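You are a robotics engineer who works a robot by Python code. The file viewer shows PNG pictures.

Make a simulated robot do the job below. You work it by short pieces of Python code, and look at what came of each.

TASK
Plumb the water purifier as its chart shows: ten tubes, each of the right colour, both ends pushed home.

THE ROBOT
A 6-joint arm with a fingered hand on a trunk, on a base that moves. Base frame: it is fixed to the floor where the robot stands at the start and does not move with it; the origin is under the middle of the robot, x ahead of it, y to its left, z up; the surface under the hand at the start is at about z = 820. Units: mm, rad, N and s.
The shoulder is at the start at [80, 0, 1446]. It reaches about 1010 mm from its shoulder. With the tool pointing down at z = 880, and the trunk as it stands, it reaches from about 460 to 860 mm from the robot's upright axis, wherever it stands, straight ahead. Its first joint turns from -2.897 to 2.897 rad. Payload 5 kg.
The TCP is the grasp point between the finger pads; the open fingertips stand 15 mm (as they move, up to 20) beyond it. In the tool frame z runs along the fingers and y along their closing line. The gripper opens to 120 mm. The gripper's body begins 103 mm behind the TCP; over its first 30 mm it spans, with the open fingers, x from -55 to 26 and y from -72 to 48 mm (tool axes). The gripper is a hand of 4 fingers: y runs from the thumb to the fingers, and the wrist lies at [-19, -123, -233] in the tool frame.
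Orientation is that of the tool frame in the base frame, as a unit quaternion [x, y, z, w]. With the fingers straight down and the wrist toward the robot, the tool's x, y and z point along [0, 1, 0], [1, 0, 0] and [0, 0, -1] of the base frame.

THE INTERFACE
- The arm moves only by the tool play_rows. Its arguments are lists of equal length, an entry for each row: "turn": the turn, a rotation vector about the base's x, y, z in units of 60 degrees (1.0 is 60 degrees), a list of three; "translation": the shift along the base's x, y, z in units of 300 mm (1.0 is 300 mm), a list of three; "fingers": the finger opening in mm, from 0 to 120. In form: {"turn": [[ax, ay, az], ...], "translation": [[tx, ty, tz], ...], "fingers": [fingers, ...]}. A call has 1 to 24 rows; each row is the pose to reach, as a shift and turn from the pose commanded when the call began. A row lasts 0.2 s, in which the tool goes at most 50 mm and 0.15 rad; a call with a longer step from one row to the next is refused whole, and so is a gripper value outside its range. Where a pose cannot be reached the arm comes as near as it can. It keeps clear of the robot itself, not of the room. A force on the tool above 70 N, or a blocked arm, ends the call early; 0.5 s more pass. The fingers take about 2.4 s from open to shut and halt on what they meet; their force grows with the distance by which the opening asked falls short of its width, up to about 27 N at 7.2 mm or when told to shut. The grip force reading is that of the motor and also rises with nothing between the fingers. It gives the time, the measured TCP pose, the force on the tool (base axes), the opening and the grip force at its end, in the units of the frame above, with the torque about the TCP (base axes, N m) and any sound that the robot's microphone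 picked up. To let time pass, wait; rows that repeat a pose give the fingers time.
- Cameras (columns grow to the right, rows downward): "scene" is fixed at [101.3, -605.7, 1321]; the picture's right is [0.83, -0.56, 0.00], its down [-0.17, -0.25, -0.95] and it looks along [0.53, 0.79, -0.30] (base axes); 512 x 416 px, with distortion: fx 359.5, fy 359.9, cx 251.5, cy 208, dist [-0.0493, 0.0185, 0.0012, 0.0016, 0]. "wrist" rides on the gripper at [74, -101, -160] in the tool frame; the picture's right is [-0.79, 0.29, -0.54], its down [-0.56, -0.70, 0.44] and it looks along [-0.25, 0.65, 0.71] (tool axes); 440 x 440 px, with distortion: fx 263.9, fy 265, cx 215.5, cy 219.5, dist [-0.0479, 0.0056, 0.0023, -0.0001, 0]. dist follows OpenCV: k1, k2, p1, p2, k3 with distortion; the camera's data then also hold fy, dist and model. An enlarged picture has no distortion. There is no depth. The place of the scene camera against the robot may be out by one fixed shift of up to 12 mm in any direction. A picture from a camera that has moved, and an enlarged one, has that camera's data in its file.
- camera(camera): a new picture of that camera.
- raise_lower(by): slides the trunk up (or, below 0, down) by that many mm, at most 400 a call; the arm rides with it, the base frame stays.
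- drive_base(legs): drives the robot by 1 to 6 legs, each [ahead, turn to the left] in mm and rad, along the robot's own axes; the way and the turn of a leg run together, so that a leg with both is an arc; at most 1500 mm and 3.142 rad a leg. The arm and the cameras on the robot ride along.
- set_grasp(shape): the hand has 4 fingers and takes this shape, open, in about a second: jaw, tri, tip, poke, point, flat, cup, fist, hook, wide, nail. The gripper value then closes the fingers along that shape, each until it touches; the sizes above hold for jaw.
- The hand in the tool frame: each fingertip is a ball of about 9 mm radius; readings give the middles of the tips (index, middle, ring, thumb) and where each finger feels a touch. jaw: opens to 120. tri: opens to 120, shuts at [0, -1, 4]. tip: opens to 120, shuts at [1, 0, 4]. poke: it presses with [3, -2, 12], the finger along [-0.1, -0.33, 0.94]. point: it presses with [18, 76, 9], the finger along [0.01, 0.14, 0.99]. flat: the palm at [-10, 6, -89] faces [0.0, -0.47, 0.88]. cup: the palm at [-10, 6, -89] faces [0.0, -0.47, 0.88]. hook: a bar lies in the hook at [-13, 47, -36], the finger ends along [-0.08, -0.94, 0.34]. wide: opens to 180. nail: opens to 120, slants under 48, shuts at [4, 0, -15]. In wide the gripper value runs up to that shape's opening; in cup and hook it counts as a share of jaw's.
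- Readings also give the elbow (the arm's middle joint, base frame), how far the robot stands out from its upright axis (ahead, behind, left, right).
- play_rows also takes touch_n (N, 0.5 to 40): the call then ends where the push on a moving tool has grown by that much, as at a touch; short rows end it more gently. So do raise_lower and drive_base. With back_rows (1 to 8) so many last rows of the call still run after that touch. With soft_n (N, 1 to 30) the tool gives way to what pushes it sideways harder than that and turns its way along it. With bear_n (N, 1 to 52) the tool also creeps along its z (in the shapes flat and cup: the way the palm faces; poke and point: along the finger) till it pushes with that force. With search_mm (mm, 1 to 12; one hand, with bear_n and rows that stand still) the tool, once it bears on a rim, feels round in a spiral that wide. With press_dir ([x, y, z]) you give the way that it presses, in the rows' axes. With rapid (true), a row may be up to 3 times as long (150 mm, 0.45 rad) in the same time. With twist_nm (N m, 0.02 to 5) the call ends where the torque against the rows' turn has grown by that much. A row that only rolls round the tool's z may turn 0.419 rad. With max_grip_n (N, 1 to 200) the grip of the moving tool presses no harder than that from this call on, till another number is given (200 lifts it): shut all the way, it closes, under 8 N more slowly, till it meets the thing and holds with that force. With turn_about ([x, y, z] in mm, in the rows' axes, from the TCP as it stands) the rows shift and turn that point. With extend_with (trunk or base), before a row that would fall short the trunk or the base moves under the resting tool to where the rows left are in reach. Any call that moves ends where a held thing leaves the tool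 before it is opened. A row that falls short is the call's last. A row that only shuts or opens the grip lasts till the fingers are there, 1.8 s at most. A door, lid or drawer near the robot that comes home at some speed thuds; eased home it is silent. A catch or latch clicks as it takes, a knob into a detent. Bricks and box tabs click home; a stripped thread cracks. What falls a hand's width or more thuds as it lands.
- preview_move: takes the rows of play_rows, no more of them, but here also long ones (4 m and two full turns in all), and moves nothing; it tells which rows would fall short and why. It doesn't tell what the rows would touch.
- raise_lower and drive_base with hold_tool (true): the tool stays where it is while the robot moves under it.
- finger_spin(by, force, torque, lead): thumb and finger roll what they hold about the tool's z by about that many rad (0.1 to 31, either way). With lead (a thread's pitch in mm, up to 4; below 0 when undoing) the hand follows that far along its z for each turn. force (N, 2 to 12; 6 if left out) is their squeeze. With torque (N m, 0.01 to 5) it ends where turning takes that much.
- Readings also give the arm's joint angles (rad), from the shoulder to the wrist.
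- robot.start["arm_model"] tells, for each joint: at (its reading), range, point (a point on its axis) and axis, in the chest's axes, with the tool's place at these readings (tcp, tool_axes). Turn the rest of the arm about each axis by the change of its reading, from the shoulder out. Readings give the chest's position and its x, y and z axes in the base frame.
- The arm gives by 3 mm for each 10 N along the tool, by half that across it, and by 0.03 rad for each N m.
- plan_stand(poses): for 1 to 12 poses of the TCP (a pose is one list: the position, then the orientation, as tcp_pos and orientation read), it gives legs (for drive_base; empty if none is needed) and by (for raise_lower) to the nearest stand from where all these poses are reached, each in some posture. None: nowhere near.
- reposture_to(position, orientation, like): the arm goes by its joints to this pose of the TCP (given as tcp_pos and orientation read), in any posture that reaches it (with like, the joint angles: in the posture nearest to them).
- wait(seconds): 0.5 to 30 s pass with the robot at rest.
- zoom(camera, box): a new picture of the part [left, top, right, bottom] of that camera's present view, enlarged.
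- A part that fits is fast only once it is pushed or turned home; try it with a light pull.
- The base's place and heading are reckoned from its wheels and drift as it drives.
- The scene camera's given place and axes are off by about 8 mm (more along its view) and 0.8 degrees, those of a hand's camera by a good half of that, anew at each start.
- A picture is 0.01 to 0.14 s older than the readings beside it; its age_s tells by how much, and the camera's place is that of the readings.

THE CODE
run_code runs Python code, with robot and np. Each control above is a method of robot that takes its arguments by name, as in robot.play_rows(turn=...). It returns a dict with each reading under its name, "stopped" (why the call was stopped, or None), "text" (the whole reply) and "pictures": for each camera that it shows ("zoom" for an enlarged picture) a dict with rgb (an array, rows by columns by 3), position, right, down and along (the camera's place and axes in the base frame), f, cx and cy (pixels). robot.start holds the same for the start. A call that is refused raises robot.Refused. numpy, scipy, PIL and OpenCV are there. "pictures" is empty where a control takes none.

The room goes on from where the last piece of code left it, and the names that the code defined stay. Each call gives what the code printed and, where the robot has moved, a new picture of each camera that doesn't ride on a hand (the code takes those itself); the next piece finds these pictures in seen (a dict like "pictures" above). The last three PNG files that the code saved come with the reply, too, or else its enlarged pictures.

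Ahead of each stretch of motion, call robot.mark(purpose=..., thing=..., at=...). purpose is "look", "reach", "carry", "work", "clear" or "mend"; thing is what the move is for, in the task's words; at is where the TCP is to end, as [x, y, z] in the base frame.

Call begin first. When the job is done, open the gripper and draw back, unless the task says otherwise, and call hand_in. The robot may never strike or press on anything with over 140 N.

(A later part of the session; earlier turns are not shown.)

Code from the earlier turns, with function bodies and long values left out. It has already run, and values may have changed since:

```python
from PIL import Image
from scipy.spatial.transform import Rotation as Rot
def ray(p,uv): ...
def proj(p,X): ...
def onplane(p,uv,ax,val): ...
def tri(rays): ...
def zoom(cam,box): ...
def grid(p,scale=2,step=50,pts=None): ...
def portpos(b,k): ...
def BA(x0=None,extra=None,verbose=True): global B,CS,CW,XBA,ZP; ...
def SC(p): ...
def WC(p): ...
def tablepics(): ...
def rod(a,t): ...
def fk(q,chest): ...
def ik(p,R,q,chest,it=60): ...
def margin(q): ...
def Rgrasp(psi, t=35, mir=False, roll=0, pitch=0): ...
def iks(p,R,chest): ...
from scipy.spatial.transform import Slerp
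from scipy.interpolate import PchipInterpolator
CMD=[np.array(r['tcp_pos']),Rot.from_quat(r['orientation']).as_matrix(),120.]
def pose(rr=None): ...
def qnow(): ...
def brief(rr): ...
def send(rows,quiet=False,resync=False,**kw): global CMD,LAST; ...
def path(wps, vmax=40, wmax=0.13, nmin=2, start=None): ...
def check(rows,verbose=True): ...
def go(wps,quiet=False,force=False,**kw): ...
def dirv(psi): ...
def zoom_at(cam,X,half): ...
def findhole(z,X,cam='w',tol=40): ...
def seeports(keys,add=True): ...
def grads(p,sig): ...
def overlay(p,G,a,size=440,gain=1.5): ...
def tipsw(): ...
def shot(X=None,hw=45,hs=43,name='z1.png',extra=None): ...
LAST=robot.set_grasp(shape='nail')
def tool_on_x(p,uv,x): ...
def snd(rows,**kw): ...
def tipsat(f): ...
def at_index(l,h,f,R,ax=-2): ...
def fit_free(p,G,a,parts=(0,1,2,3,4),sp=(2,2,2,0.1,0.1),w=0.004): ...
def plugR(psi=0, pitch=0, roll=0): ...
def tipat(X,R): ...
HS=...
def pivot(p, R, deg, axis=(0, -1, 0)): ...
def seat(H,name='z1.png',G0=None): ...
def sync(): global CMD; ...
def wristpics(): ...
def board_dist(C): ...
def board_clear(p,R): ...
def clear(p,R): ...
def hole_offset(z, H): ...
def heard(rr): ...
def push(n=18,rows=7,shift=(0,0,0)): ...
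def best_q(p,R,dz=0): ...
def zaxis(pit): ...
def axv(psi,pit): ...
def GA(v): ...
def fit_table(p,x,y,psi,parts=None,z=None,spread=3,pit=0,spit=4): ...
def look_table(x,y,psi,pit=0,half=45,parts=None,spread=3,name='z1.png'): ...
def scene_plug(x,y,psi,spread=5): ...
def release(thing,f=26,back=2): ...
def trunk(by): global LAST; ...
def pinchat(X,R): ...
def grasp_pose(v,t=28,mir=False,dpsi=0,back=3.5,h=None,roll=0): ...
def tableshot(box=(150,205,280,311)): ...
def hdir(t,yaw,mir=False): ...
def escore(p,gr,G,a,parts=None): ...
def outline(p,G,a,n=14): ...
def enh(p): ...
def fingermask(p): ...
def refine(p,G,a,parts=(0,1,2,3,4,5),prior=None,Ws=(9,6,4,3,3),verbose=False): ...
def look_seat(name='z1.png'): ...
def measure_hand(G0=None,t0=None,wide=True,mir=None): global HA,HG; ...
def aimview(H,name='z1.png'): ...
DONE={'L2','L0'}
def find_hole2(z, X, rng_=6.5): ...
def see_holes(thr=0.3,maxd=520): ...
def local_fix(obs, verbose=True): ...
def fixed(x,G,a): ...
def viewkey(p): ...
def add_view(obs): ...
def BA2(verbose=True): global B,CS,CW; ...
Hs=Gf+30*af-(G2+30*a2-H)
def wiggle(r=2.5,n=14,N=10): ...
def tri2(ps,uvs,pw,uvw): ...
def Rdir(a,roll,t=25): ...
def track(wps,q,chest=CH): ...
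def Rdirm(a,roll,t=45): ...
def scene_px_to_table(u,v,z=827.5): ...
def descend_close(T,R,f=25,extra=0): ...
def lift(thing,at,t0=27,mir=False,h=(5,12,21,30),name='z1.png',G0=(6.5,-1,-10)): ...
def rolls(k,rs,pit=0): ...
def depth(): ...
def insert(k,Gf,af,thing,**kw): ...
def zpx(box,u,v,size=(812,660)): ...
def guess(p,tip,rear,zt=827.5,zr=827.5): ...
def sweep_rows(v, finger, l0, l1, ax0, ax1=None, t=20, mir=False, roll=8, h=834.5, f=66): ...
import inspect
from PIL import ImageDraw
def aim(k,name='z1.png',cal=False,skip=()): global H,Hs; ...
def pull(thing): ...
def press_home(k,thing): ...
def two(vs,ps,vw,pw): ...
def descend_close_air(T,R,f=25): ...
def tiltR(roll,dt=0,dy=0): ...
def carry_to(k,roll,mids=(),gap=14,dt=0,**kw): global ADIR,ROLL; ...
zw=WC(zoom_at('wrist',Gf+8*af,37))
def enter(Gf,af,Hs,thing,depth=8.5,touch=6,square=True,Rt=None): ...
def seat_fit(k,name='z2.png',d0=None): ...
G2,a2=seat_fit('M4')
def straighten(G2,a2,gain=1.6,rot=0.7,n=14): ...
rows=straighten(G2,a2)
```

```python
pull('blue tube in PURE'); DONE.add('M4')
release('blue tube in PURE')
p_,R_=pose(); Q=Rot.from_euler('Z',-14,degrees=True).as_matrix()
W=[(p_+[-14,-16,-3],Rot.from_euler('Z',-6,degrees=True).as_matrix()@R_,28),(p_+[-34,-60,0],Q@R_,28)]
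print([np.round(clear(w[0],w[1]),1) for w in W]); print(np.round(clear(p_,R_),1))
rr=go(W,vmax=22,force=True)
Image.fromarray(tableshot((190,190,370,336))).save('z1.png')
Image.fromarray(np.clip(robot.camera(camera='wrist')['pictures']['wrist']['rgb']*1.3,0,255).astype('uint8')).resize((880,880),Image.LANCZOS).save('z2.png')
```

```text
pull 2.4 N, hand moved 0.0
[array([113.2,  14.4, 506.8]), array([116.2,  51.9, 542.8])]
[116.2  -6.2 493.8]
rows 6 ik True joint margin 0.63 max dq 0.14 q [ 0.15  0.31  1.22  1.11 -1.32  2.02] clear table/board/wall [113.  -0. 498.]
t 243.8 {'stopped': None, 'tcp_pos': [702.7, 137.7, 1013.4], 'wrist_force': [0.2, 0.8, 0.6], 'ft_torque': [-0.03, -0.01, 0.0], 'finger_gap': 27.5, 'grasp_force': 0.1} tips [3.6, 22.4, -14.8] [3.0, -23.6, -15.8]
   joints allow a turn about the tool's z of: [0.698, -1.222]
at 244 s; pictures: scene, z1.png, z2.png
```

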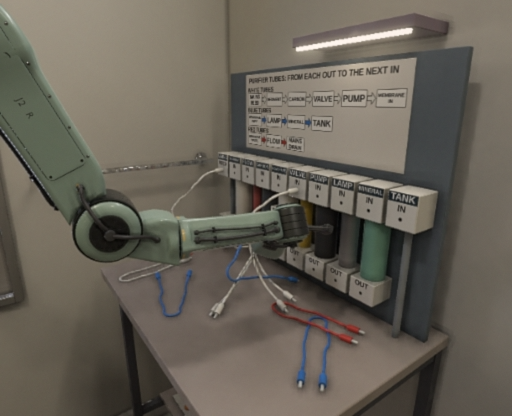

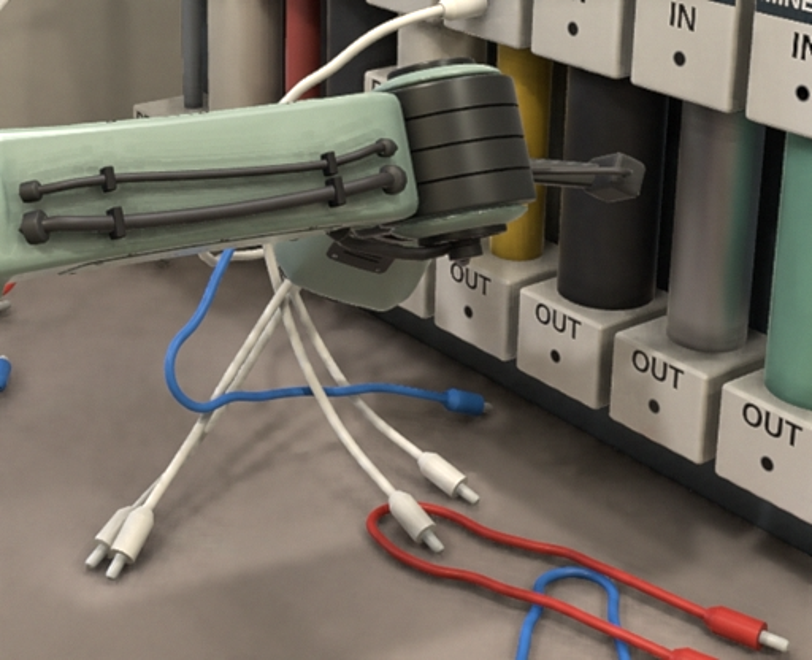

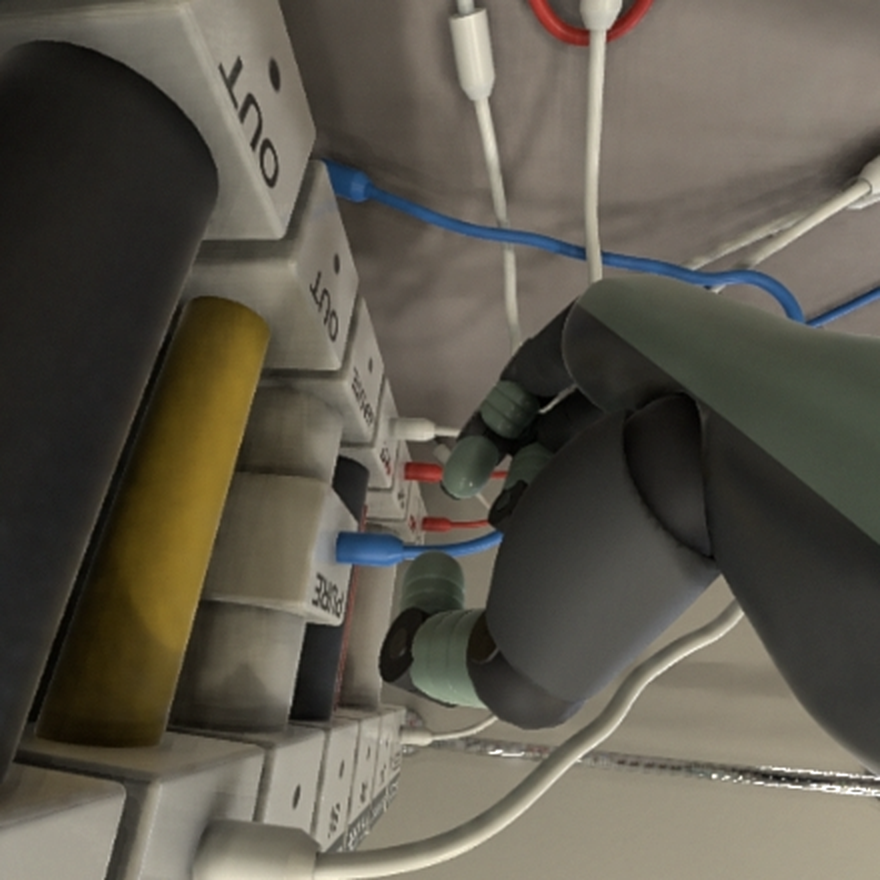

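```python
def flush(keys,name='z1.png',half=37):
    tiles=[]
    for k in keys:
        X=portpos(B,k); z=zoom_at('wrist',X-[10,0,0],half)
        if z is None: continue
        zc=WC(z); u=proj(zc,X-[8,0,0]); s=zc['f']/np.linalg.norm(np.array(zc['position'])-X)*26
        im=Image.fromarray(enh(z)).crop([int(u[0]-s),int(u[1]-s),int(u[0]+s),int(u[1]+s)]).resize((300,300),Image.BICUBIC); ImageDraw.Draw(im).text((5,5),k,fill='yellow'); tiles.append(np.array(im))
    while len(tiles)%3: tiles.append(0*tiles[0])
    Image.fromarray(np.vstack([np.hstack(tiles[i:i+3]) for i in range(0,len(tiles),3)])).save(name)
flush(['M4','U5','L3','L2','L0','U0'])
WA=WC(robot.camera(camera='wrist')['pictures']['wrist']); WB=WC(zoom('wrist',[150,0,440,290])); SA=SC(zoom('scene',[195,225,315,322]))
grid(WB,2,50).save('z2.png'); grid(SA,2,50).save('z3.png')
```

```text
at 244 s; pictures: z1.png, z2.png, z3.png
```

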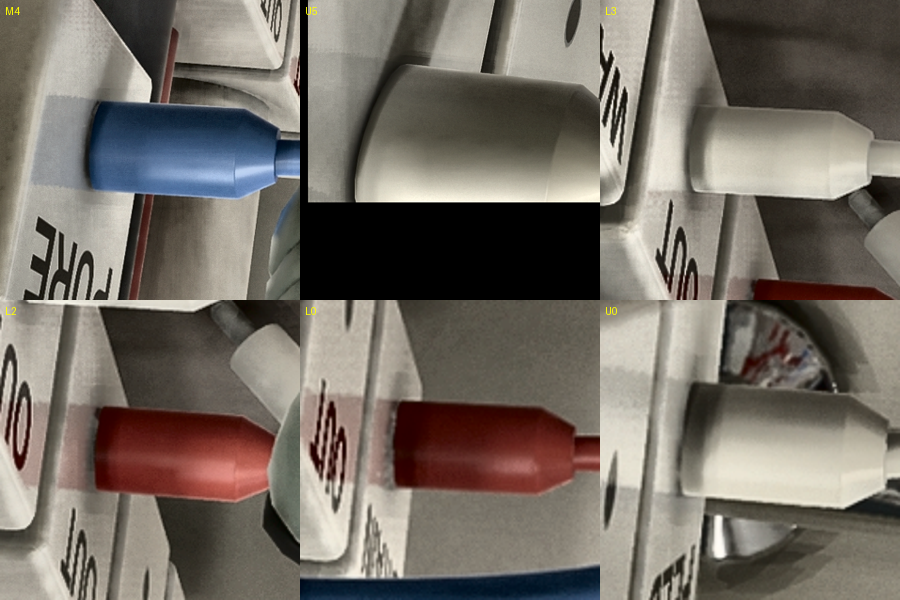

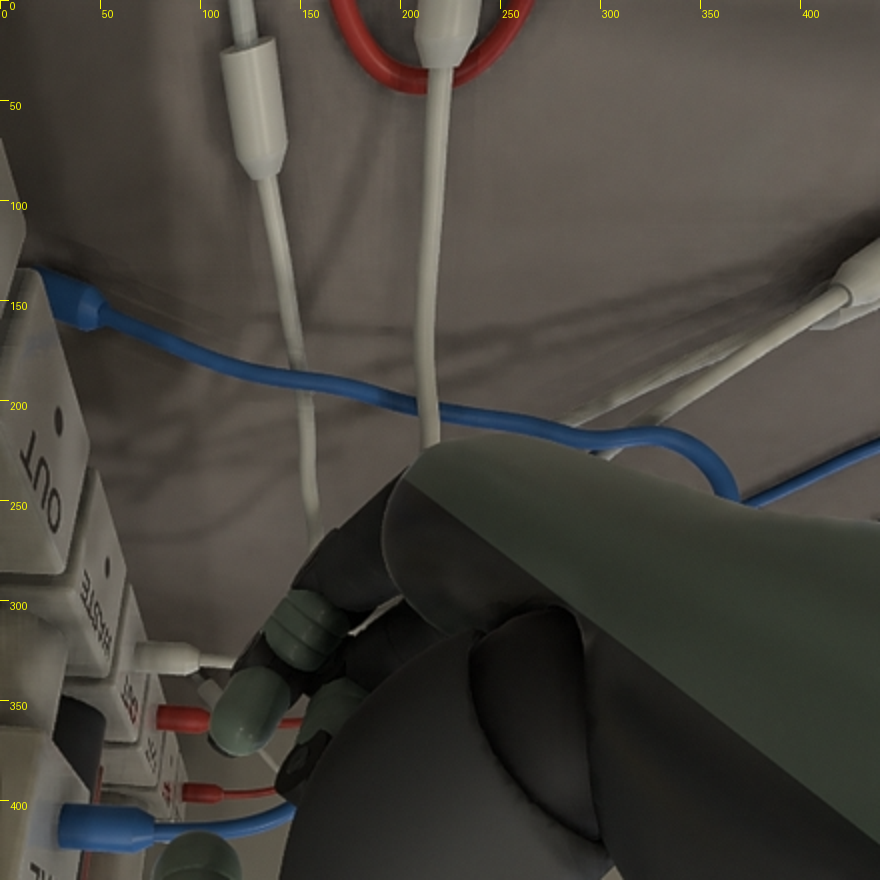

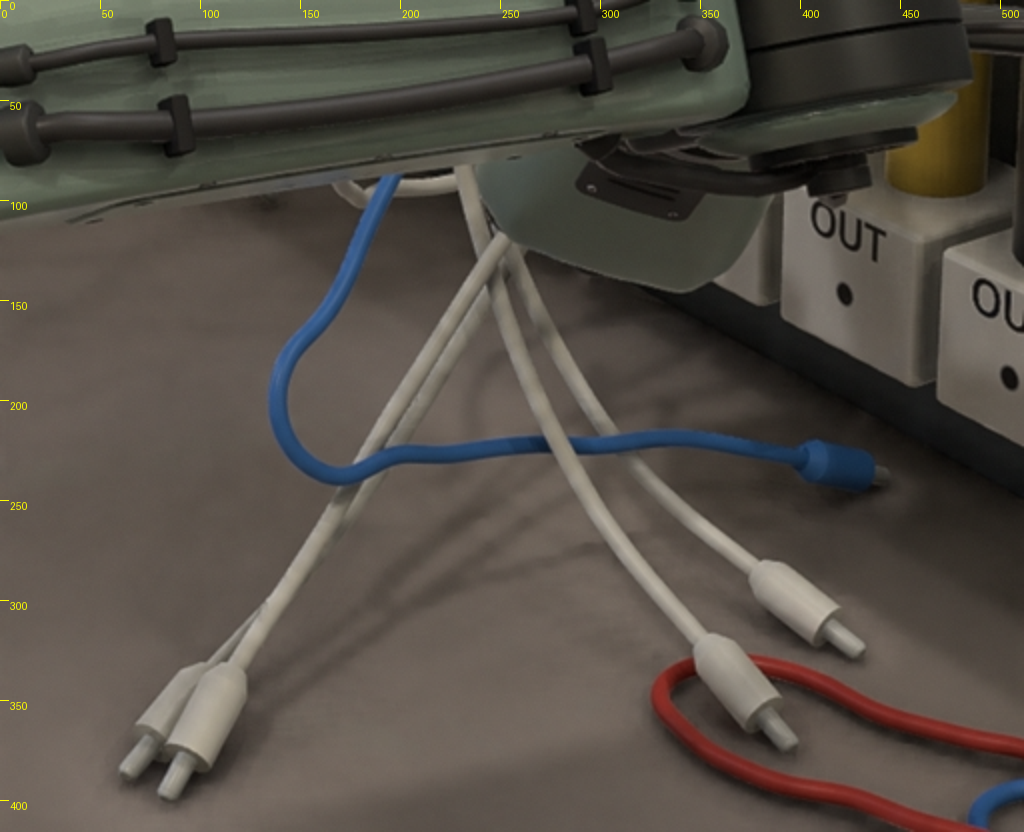

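```python
def curve3d(pa,ca,pb,cb,n=12):
    # points of curve ca (view pa) matched to curve cb (view pb) by epipolar crossing
    def dense(c,m):
        c=np.array(c,float); s=np.r_[0,np.cumsum(np.linalg.norm(np.diff(c,axis=0),axis=1))]; return PchipInterpolator(s,c)(np.linspace(0,s[-1],m))
    A=dense(ca,n); Bc=dense(cb,200); rb=[ray(pb,u) for u in Bc]; out=[]
    for u in A:
        ra=ray(pa,u); r=[tri([ra,b]) for b in rb]; j=int(np.argmin([x[1][0] for x in r])); out.append(np.r_[r[j][0],r[j][1][0]])
    return np.array(out)
def T2(pa,ua,pb,ub): X,e=tri([ray(pa,ua),ray(pb,ub)]); return np.r_[X,e[0]].round(1)
print('B2b cone end',T2(WB,(50,155),SA,(402,229)))
print('W4a cone end',T2(WB,(132,88),SA,(379,286)),'front',T2(WB,(124,23),SA,(412,313)))
print('W4b cone end',T2(WB,(219,33),SA,(352,321)))
print('W5 cone end',T2(WB,(422,146),SA,(119,333)))
print('B2 leg b',curve3d(WB,[(50,155),(100,178),(150,190),(215,204),(260,212),(300,219),(330,218),(355,230),(368,250)],SA,[(402,229),(340,218),(280,222),(200,228),(170,237),(143,222),(140,190),(165,153),(195,90)],10).round(0))
print('W4 near',curve3d(WB,[(219,33),(215,120),(212,180),(215,220)],SA,[(352,321),(300,255),(270,200),(250,155),(232,85)],5).round(0))
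print('W4 far',curve3d(WB,[(132,88),(143,150),(153,200),(157,265)],SA,[(379,286),(320,238),(285,185),(257,130)],5).round(0))
for nm,u in (('W4a tip',(428,326)),('W4b tip',(395,372)),('W5 tips',(84,396)),('W5b',(64,386)),('B2b tip',(443,239))): print(nm,onplane(SA,u,2,823.5).round(0))
```

```text
B2b cone end [755.4 125.5 839.1   0.1]
W4a cone end [698.7  82.4 833.6   0.5] front [703.5  53.9 825.6   0.3]
W4b cone end [654.3  54.2 836.3   0.1]
W5 cone end [522.4 112.6 844.1   0. ]
B2 leg b [[755. 125. 839.   0.]
 [730. 129. 851.   0.]
 [704. 130. 860.   0.]
 [679. 131. 866.   0.]
 [654. 134. 870.   0.]
 [631. 133. 876.   0.]
 [608. 133. 881.   0.]
 [584. 136. 882.   0.]
 [565. 131. 888.   0.]
 [553. 135. 906.   0.]]
W4 near [[654.  54. 836.   0.]
 [652.  72. 845.   0.]
 [649.  91. 856.   0.]
 [647. 111. 871.   0.]
 [643. 127. 893.   0.]]
W4 far [[699.  83. 834.   0.]
 [693. 107. 840.   0.]
 [685. 130. 853.   0.]
 [679. 150. 874.   0.]
 [675. 171. 897.   0.]]
W4a tip [704.  39. 824.]
W4b tip [653.  11. 824.]
W5 tips [488.  94. 824.]
W5b [483. 110. 824.]
B2b tip [789. 121. 824.]
at 244 s; pictures: none, as the robot has not moved
```

```python
print([j['range'] for j in robot.start['arm_model']['joints']] if 'joints' in robot.start['arm_model'] else robot.start['arm_model'])
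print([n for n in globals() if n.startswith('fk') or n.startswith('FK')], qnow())
for dz in (80,40,0):
  for psi,t,roll in ((0,35,0),(0,35,-15),(-15,35,0),(-30,35,0),(-65,45,0)):
    R=Rgrasp(psi,t,True,roll); X=[715,130,856] if psi>-60 else [575,-45,830]; T=pinchat(X,R); print(dz,psi,t,roll,best_q(T,R,dz),np.round(clear(T,R)))
```

```text
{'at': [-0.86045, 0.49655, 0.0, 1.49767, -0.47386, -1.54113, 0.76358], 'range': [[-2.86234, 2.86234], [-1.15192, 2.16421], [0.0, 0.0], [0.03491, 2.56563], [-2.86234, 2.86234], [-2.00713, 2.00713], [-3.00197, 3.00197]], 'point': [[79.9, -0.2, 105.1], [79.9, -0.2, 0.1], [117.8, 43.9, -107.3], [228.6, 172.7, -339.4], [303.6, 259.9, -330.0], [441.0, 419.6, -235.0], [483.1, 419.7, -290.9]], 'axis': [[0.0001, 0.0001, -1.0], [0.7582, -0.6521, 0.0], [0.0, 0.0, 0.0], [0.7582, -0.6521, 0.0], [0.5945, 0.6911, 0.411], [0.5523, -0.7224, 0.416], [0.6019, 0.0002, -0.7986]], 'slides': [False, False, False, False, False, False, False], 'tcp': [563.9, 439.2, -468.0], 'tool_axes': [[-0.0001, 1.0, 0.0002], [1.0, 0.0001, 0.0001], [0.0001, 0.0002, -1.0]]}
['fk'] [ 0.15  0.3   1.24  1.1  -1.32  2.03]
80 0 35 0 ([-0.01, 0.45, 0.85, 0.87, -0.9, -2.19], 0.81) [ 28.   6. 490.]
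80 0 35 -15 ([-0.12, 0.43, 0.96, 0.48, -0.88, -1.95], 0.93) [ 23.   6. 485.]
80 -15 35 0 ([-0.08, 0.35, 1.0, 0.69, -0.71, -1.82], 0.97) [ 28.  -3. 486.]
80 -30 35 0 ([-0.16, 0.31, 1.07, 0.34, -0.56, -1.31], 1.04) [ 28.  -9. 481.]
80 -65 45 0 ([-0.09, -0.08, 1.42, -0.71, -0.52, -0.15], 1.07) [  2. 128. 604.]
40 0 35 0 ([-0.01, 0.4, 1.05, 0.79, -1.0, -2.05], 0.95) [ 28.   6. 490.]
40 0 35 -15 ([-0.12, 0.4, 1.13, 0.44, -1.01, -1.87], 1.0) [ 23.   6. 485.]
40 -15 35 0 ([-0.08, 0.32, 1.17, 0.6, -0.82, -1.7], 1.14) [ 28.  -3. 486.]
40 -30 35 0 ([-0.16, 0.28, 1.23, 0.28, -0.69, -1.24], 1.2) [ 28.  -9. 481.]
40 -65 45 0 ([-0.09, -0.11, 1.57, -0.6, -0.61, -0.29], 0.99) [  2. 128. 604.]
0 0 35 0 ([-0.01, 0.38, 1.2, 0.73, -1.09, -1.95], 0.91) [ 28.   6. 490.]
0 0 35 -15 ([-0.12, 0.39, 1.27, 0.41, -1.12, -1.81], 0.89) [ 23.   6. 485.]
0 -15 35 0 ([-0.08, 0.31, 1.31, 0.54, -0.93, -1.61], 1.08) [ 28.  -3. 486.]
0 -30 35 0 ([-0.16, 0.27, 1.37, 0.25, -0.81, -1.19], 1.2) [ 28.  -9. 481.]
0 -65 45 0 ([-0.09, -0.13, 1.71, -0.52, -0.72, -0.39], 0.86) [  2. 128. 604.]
at 244 s; pictures: none, as the robot has not moved
```

```python
def dens(c,step=6):
    c=np.array(c,float); s=np.r_[0,np.cumsum(np.linalg.norm(np.diff(c,axis=0),axis=1))]; return PchipInterpolator(s,c)(np.arange(0,s[-1],step))
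STR={'W4n':dens([(653,11,824),(654,54,836),(649,91,856),(643,127,893),(645,160,940),(655,185,985)]),'W4f':dens([(704,39,824),(699,83,834),(685,130,853),(675,171,897),(668,185,945),(665,185,985)]),
 'B2':dens([(751,182,1009),(700,182,1005),(650,180,975),(590,160,940),(553,135,906),(565,131,888),(608,133,881),(679,131,866)]),
 'W3':dens([(751,105,1110),(700,108,1106),(640,135,1060),(590,180,990),(600,230,930),(680,258,905),(751,259,909)])}
def tube_clear(rows,STR=None):
    STR=STR or globals()['STR']; out={}
    for n,c in STR.items():
        best=(1e9,)
        for i,(p,R,f) in enumerate(rows):
            C=p+HS[:,:3]@R.T; d=np.linalg.norm(C[:,None]-c[None],axis=2).min(1)-HS[:,3]-3
            if d.min()<best[0]: best=(round(float(d.min())),i,int(d.argmin()))
        out[n]=best
    return out
def jpath(qs,f,vmax=44,wmax=0.14):
    # rows along a joint-space curve, eased
    ch=np.array(LAST['chest position']); qs=np.array(qs,float); s=np.r_[0,np.cumsum(np.abs(np.diff(qs,axis=0)).max(1)+0.3)]
    u=np.linspace(0,s[-1],200); P=[fk(q,ch)[:2] for q in PchipInterpolator(s,qs)(u)]
    dp=CMD[0]-P[0][0]; return [(p+dp*max(0,1-i/40),R,f) for i,(p,R) in enumerate(P)][4::5]
def solveq(p,R,q0): 
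    q,ok=ik(p,R,q0,np.array(LAST['chest position'])); assert ok; return q
XP=np.array([715,129.6,856.5]); Rp=Rgrasp(0,35,True,25); Tp=pinchat(XP,Rp); pre=Tp-42*Rp[:,2]
q0=qnow(); q4=solveq(pre,Rp,[0,.45,.85,.9,-.9,-2.2]); q3=solveq(pre+[-25,-60,55],Rp,q4)
p_,R_=pose(); q1=solveq(p_+[-30,-90,10],R_,q0); q1[5]-=0.35
q2=(q1+q3)/2; pp,RR=fk(q2,np.array(LAST['chest position']))[:2]; q2=solveq(np.array([625,-10,1000.]),RR,q2)
print(q0,q1,q2,q3,q4)
W=jpath([q0,q1,q2,q3,q4],30); W[-1]=(pre,Rp,30); rows=path(W,vmax=44,wmax=0.14); check(rows); print(tube_clear(rows)); print(tube_clear([(Tp,Rp,0)]),clear(Tp,Rp)); print(np.array([r[0] for r in rows[::3]]).round(0))
```

```text
[ 0.15  0.3   1.24  1.1  -1.32  2.03] [ 0.34  0.28  1.29  1.11 -1.5   1.62] [ 0.48  0.43  1.01  1.18 -1.54 -0.41] [ 0.28  0.33  1.08  1.25 -1.3  -2.23] [ 0.15  0.46  0.71  1.37 -1.12 -2.45]
rows 34 ik True joint margin 0.47 max dq 0.16 q [ 0.15  0.46  0.71  1.37 -1.12 -2.45] clear table/board/wall [ 41.  31. 521.]
{'W4n': (9, 33, 3), 'W4f': (13, 33, 3), 'B2': (19, 33, 0), 'W3': (36, 0, 10)}
{'W4n': (3, 0, 4), 'W4f': (1, 0, 5), 'B2': (30, 0, 0), 'W3': (72, 0, 3)} (np.float64(9.980134263862851), np.float64(5.888826778491939), np.float64(506.9534823222806))
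[[ 696.  121. 1015.]
 [ 660.   53. 1032.]
 [ 649.   31. 1035.]
 [ 640.   15. 1029.]
 [ 633.    1. 1019.]
 [ 627.   -8. 1006.]
 [ 623.  -10.  990.]
 [ 625.   -3.  969.]
 [ 634.   10.  949.]
 [ 651.   29.  934.]
 [ 681.   63.  933.]
 [ 703.  120.  878.]]
at 244 s; pictures: none, as the robot has not moved
```

```python
robot.mark(purpose='mend',thing='blue tube: draw its free plug out from under the blocks',at=Tp.tolist())
go(W,vmax=44,wmax=0.14,quiet=True); brief(LAST)
wc=WC(robot.camera(camera='wrist')['pictures']['wrist']); zs=SC(zoom('scene',[225,235,325,316]))
pts=np.array([[755.4,125.5,839.1],[730,129,851],XP,[704,130,860]])
grid(wc,2,50,proj(wc,pts)).save('z1.png'); grid(zs,2,50,proj(zs,np.vstack([pts,tipsw()]))).save('z2.png')
```

```text
t 251.6 {'stopped': None, 'tcp_pos': [702.3, 119.5, 878.7], 'wrist_force': [-0.8, 0.2, 0.5], 'ft_torque': [-0.02, -0.03, 0.01], 'finger_gap': 30.5, 'grasp_force': 0.0} tips [4.3, 23.7, -14.4] [3.5, -24.9, -17.4]
   joints allow a turn about the tool's z of: [1.396, -1.222]
at 252 s; pictures: scene, z1.png, z2.png
```

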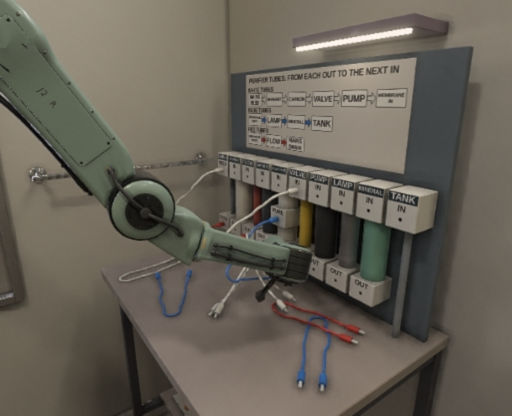

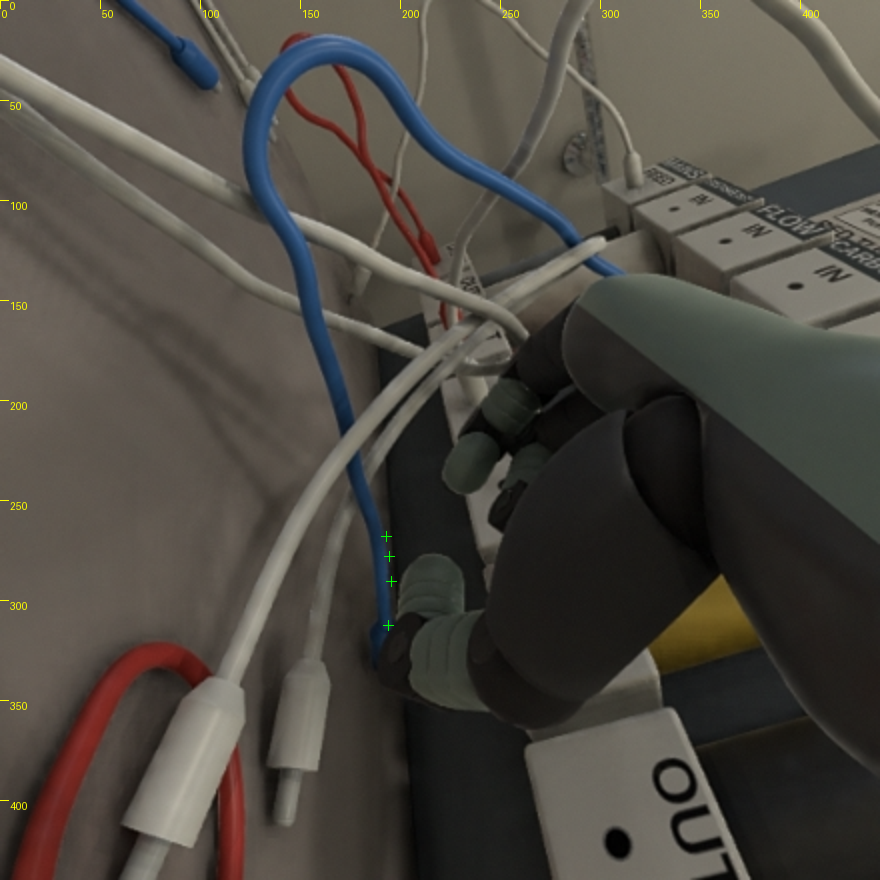

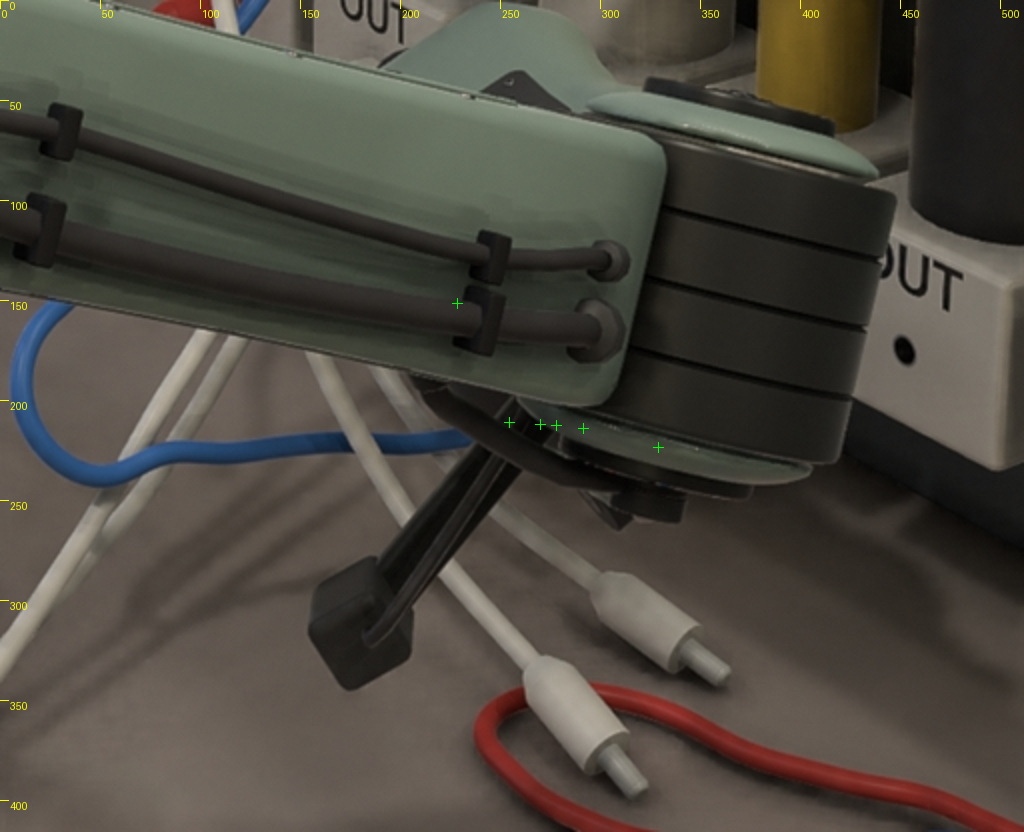

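```python
XP=np.array([715,129.6,853.2]); Tp=pinchat(XP,Rp)+1.5*Rp[:,2]; print(clear(Tp,Rp))
go([(Tp-14*Rp[:,2],Rp,24),(Tp,Rp,20)],vmax=14,quiet=True); brief(LAST)
rr=snd([(Tp,Rp,0)]*2,max_grip_n=20)
zw=zoom_at('wrist',XP,60); Image.fromarray(np.hstack([enh(zw),np.clip(robot.camera(camera='wrist')['pictures']['wrist']['rgb']*1.5,0,255).astype('uint8')])).save('z1.png')
```

```text
(np.float64(5.566528449103771), np.float64(4.983126174564019), np.float64(506.43419940269246))
rows 6 ik False joint margin 0.12 max dq 0.22 q [ 0.12  0.69  0.16  1.55 -1.04 -2.8 ] clear table/board/wall [  6.   5. 506.]
Traceback (most recent call last):
  File "code126", line 2, in <module>
    go([(Tp-14*Rp[:,2],Rp,24),(Tp,Rp,20)],vmax=14,quiet=True); brief(LAST)
    ~~^^^^^^^^^^^^^^^^^^^^^^^^^^^^^^^^^^^^^^^^^^^^^^^^^^^^^^^
  File "code13", line 56, in go
    if not check(rows,not quiet) and not force: check(rows); raise RuntimeError('path check failed')
                                                             ^^^^^^^^^^^^^^^^^^^^^^^^^^^^^^^^^^^^^^^
RuntimeError: path check failed
at 252 s; pictures: none, as the robot has not moved
```

```python
LAST=robot.raise_lower(by=-60,hold_tool=True); brief(LAST); sync()
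go([(Tp-14*Rp[:,2],Rp,24),(Tp,Rp,20)],vmax=14)
rr=snd([(Tp,Rp,0)]*2,max_grip_n=20)
zw=zoom_at('wrist',XP,60); Image.fromarray(np.hstack([enh(zw),np.clip(robot.camera(camera='wrist')['pictures']['wrist']['rgb']*1.5,0,255).astype('uint8')])).save('z1.png')
```

```text
t 253.3 {'stopped': None, 'tcp_pos': [702.4, 119.4, 880.6], 'wrist_force': [0.2, 0.1, 0.0], 'ft_torque': [0.0, -0.02, -0.01], 'finger_gap': 30.5, 'grasp_force': 0.1} tips [4.3, 23.7, -14.4] [3.5, -24.9, -17.4]
rows 6 ik True joint margin 0.61 max dq 0.08 q [ 0.12  0.49  0.72  1.35 -1.1  -2.39] clear table/board/wall [  6.   5. 506.]
t 254.9 {'stopped': None, 'tcp_pos': [728.3, 134.0, 842.2], 'wrist_force': [-0.7, 0.4, -0.4], 'ft_torque': [-0.03, 0.05, 0.04], 'finger_gap': 18.8, 'grasp_force': 0.0} tips [4.5, 16.3, -16.4] [2.9, -18.5, -18.1]
   joints allow a turn about the tool's z of: [3.491, -1.222]
t 256.4 {'stopped': None, 'tcp_pos': [728.6, 134.0, 842.0], 'wrist_force': [-0.4, 0.5, -0.6], 'ft_torque': [0.0, 0.03, 0.0], 'finger_gap': 0.0, 'grasp_force': 19.6} tips [5.9, 7.0, -15.1] [3.0, -11.4, -16.4]
   mean force: [0.38, 0.04, -0.11] | joints allow a turn about the tool's z of: [3.491, -1.222]
at 257 s; pictures: scene, z1.png
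```

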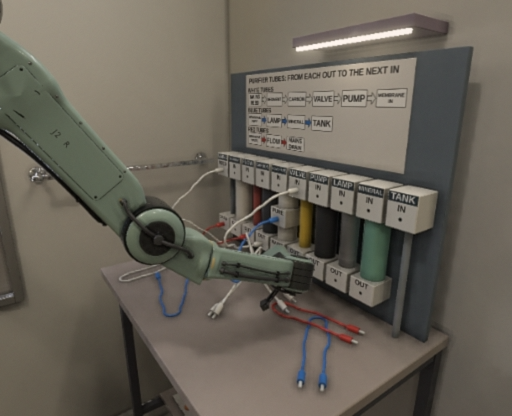

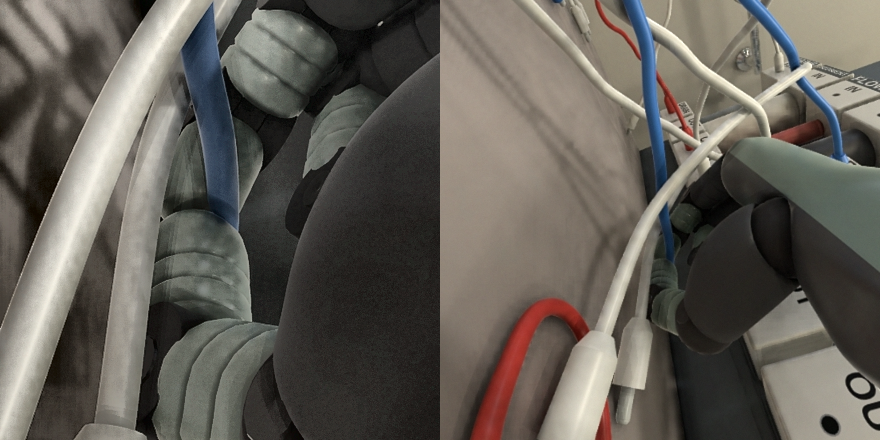

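```python
def wp(X,psi,t,roll,f=0,mir=True): R=Rgrasp(psi,t,mir,roll); return (pinchat(X,R),R,f)
robot.mark(purpose='mend',thing='blue tube: draw its free plug out from under the blocks',at=wp([600,-20,865],-58,40,0)[0].tolist())
W=[wp([712,112,866],-4,35,21),wp([700,55,873],-16,35,12),wp([665,-10,874],-38,37,4),wp([610,-25,868],-55,40,0)]
go(W,vmax=26)
Image.fromarray(tableshot((190,210,370,356))).save('z1.png')
Image.fromarray(np.clip(robot.camera(camera='wrist')['pictures']['wrist']['rgb']*1.3,0,255).astype('uint8')).resize((770,770),Image.LANCZOS).save('z2.png')
```

```text
rows 11 ik True joint margin 0.70 max dq 0.23 q [-0.01 -0.06  1.71 -0.13 -0.75 -0.79] clear table/board/wall [ 14.   7. 512.]
t 259.4 {'stopped': None, 'tcp_pos': [618.7, -35.0, 857.4], 'wrist_force': [0.2, 1.2, 0.2], 'ft_torque': [-0.01, 0.01, -0.01], 'finger_gap': 0.0, 'grasp_force': 19.6} tips [5.7, 2.5, -15.9] [0.7, -7.7, -17.1]
   joints allow a turn about the tool's z of: [2.967, -2.793]
at 259 s; pictures: scene, z1.png, z2.png
```

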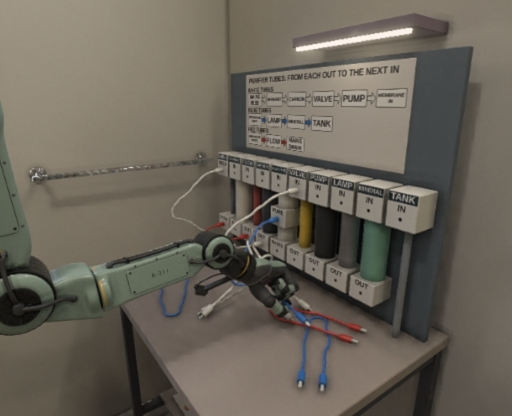

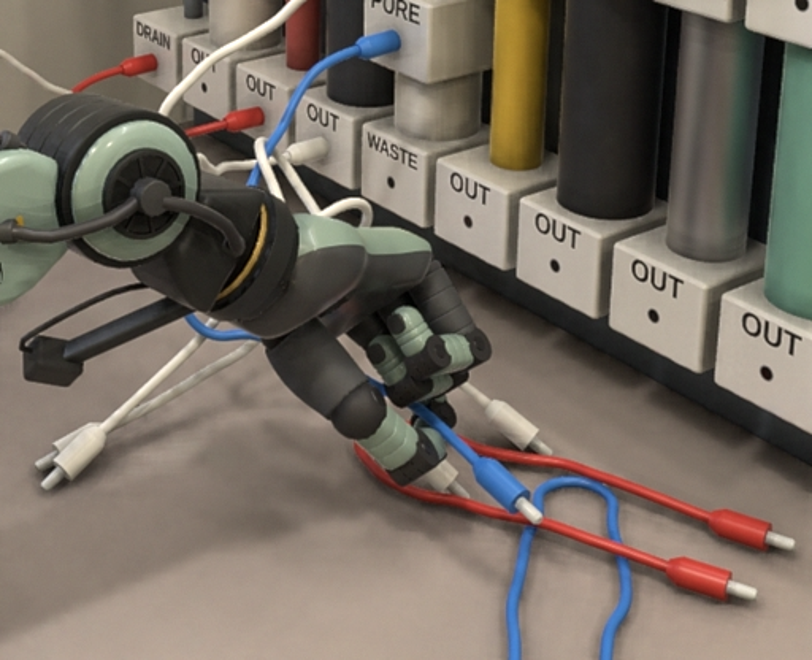

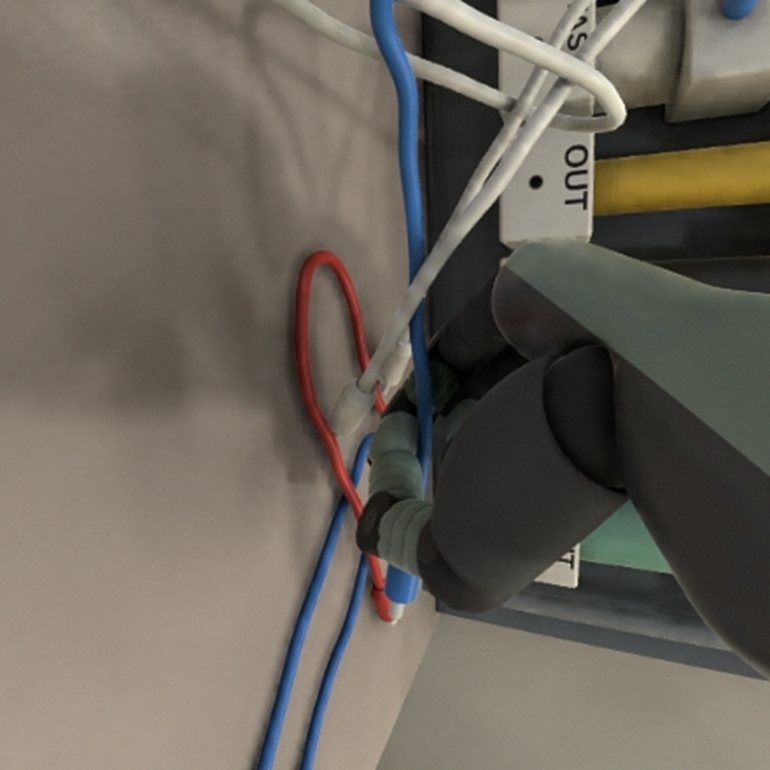

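```python
WB=WC(zoom('wrist',[150,0,370,220])); WC2=WC(zoom('wrist',[170,130,290,250])); SA=SC(zoom('scene',[215,235,325,324]))
grid(WB,2,50).save('z1.png'); Image.fromarray(enh(WC2)).resize((770,770),Image.BICUBIC).save('z2.png'); grid(SA,2,50).save('z3.png'); print(WB['position'])
```

```text
[446.46  36.14 930.38]
at 259 s; pictures: z1.png, z2.png, z3.png
```

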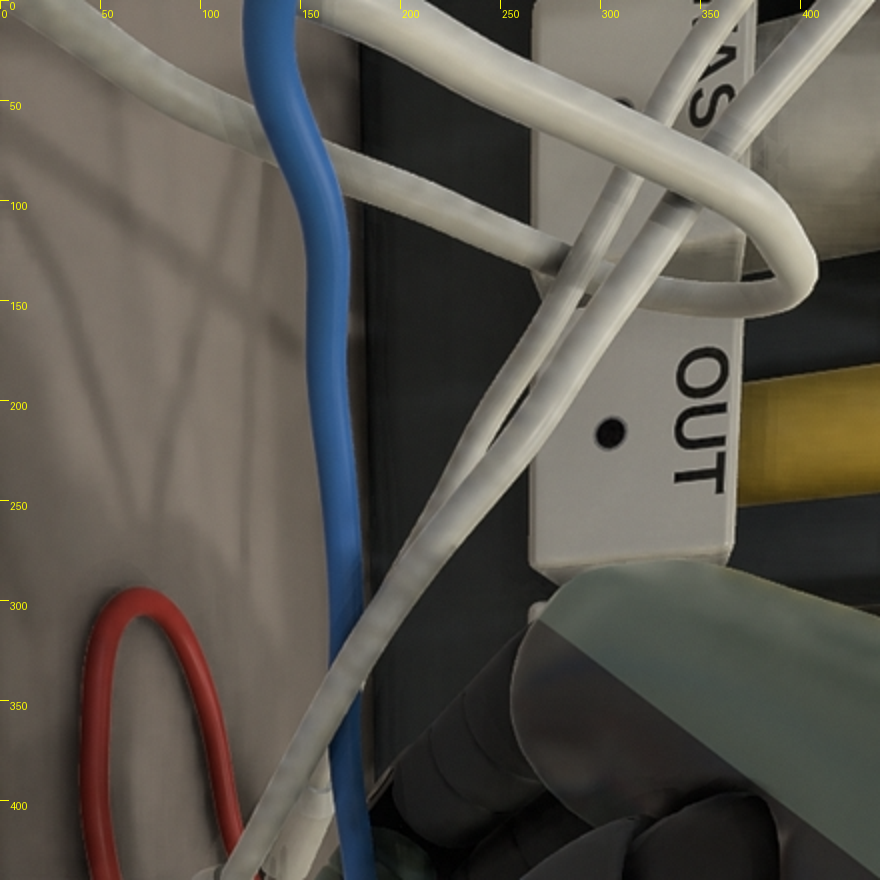

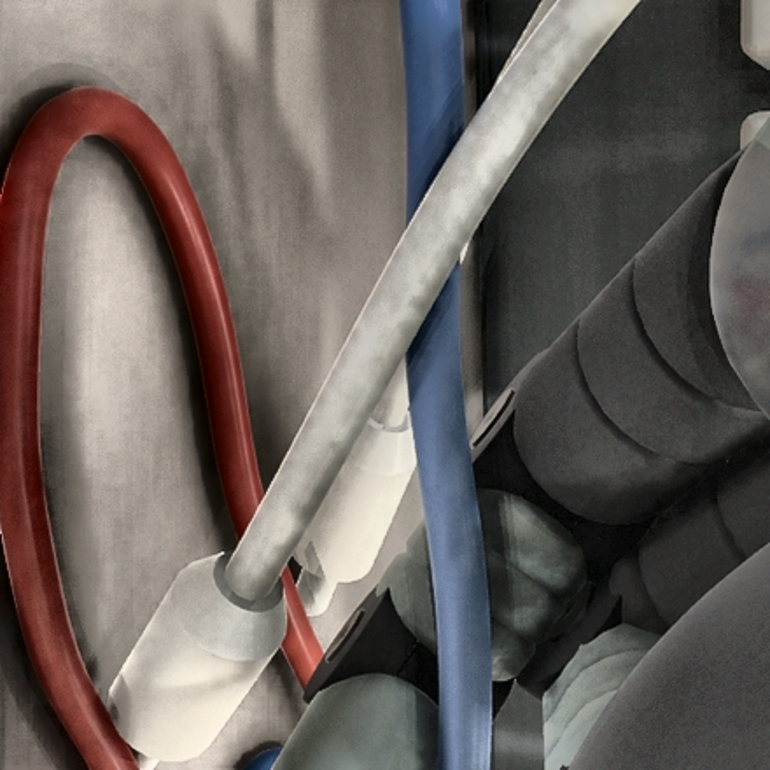

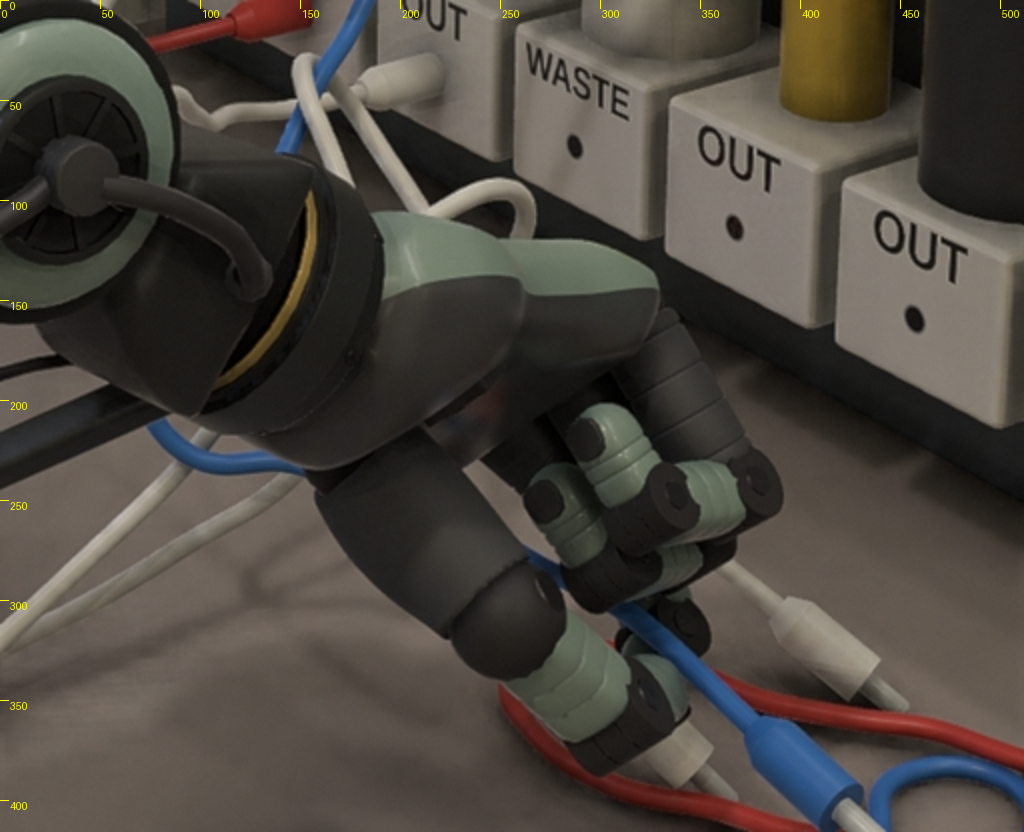

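```python
W=[wp([570,-32,866],-68,42,0),wp([534,-24,850],-76,45,0),wp([530,-22,834],-77,45,0)]
robot.mark(purpose='mend',thing='blue tube: lay its plug on free table',at=W[-1][0].tolist())
go(W,vmax=20)
rr=snd([(CMD[0],CMD[1],25)])
SA=SC(zoom('scene',[225,270,315,343])); grid(SA,2,50).save('z1.png')
Image.fromarray(np.clip(robot.camera(camera='wrist')['pictures']['wrist']['rgb']*1.3,0,255).astype('uint8')).resize((770,770),Image.LANCZOS).save('z2.png')
```

```text
rows 8 ik True joint margin 0.80 max dq 0.18 q [-0.28 -0.16  1.68 -0.84 -0.93  0.09] clear table/board/wall [  6. 101. 547.]
t 261.5 {'stopped': None, 'tcp_pos': [533.3, -33.6, 832.0], 'wrist_force': [-2.0, -1.1, 18.9], 'ft_torque': [0.38, -0.31, 0.09], 'finger_gap': 0.0, 'grasp_force': 20.0} tips [5.6, 1.6, -14.8] [0.7, -7.7, -17.1]
   joints allow a turn about the tool's z of: [2.269, -3.316]
t 264.4 {'stopped': None, 'tcp_pos': [533.7, -33.7, 833.8], 'wrist_force': [0.5, 0.5, 0.4], 'ft_torque': [0.03, -0.08, -0.04], 'finger_gap': 31.9, 'grasp_force': 0.0} tips [2.7, 27.2, -14.7] [3.4, -23.0, -15.6]
   mean force: [0.2, -0.25, 1.09] | touch: [[9.4, 34.9, -12.6], -, -, -] | joints allow a turn about the tool's z of: [2.443, -3.491]
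at 265 s; pictures: scene, z1.png, z2.png
```

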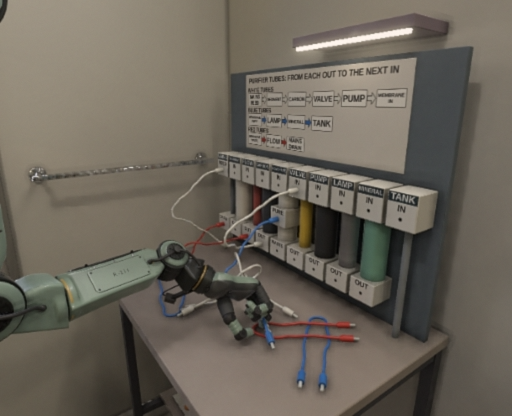

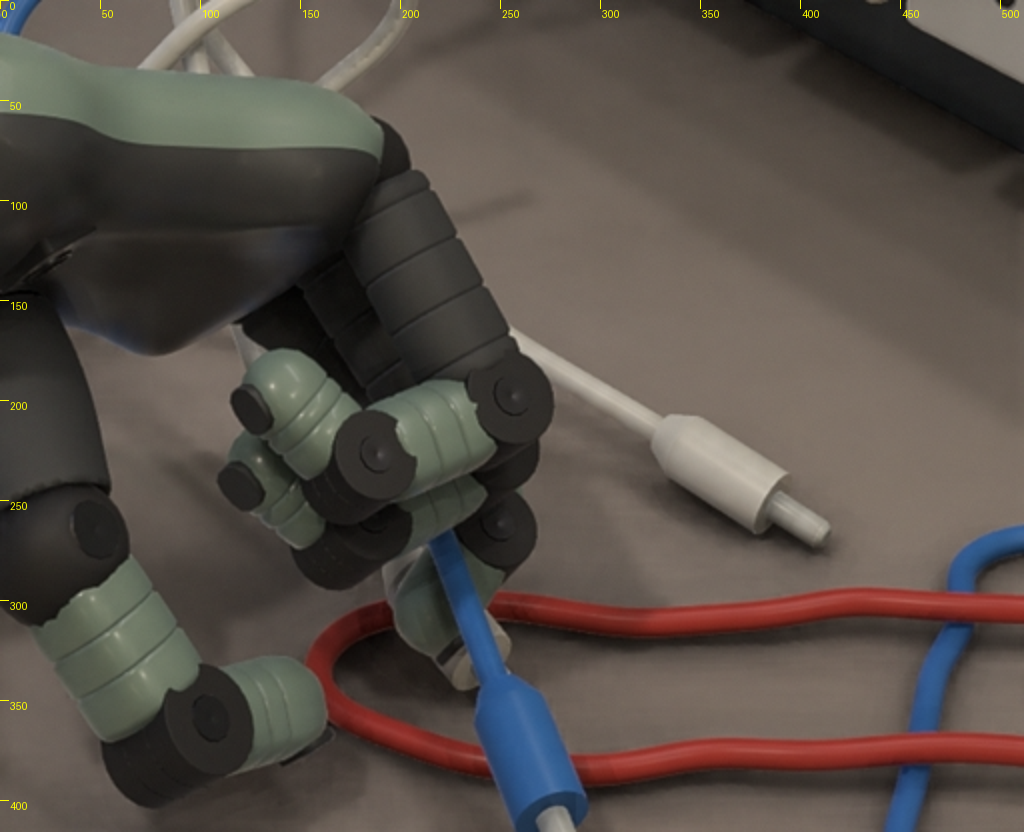

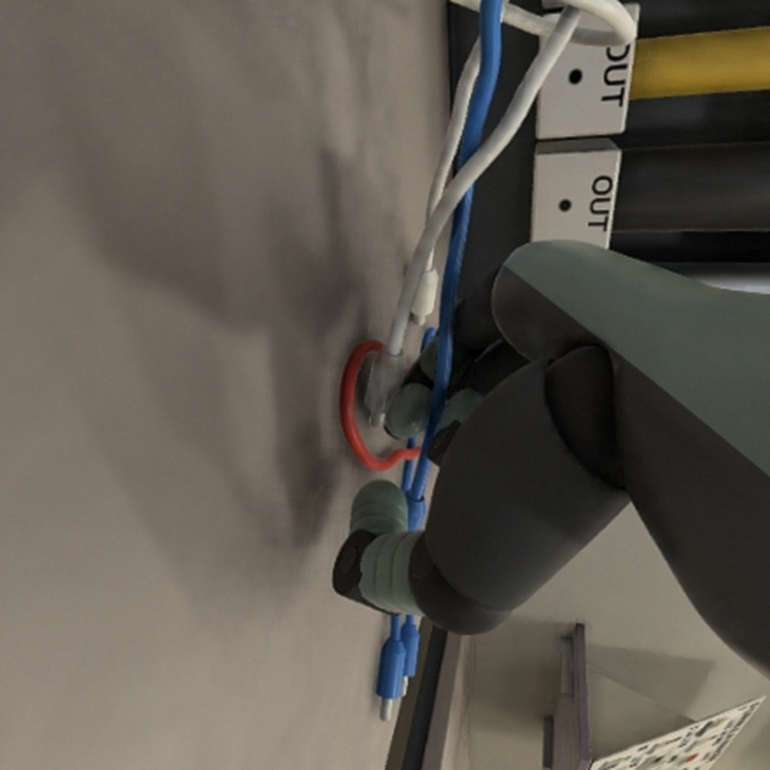

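```python
sync(); p_,R_=pose()
robot.mark(purpose='mend',thing='blue tube: let its strand slide off the finger',at=(p_+[0,0,32]).tolist())
rr=snd([(p_+[-1,0,5],R_,36),(p_+[-4,-1,8],R_,46),(p_+[-8,-2,10],R_,56),(p_+[-10,-3,13],R_,66),(p_+[-10,-5,20],R_,70),(p_+[-8,-10,30],R_,70),(p_+[-6,-14,36],R_,70)])
SA=SC(zoom('scene',[235,280,325,353])); grid(SA,2,50).save('z1.png')
Image.fromarray(np.clip(robot.camera(camera='wrist')['pictures']['wrist']['rgb']*1.3,0,255).astype('uint8')).resize((770,770),Image.LANCZOS).save('z2.png')
```

```text
t 267.0 {'stopped': None, 'tcp_pos': [526.1, -47.7, 860.4], 'wrist_force': [-0.4, 0.3, -0.6], 'ft_torque': [0.01, -0.02, 0.03], 'finger_gap': 70.9, 'grasp_force': 0.1} tips [-0.7, 44.3, 4.2] [-0.3, -43.6, 1.7]
   joints allow a turn about the tool's z of: [2.269, -2.269]
at 267 s; pictures: scene, z1.png, z2.png
```

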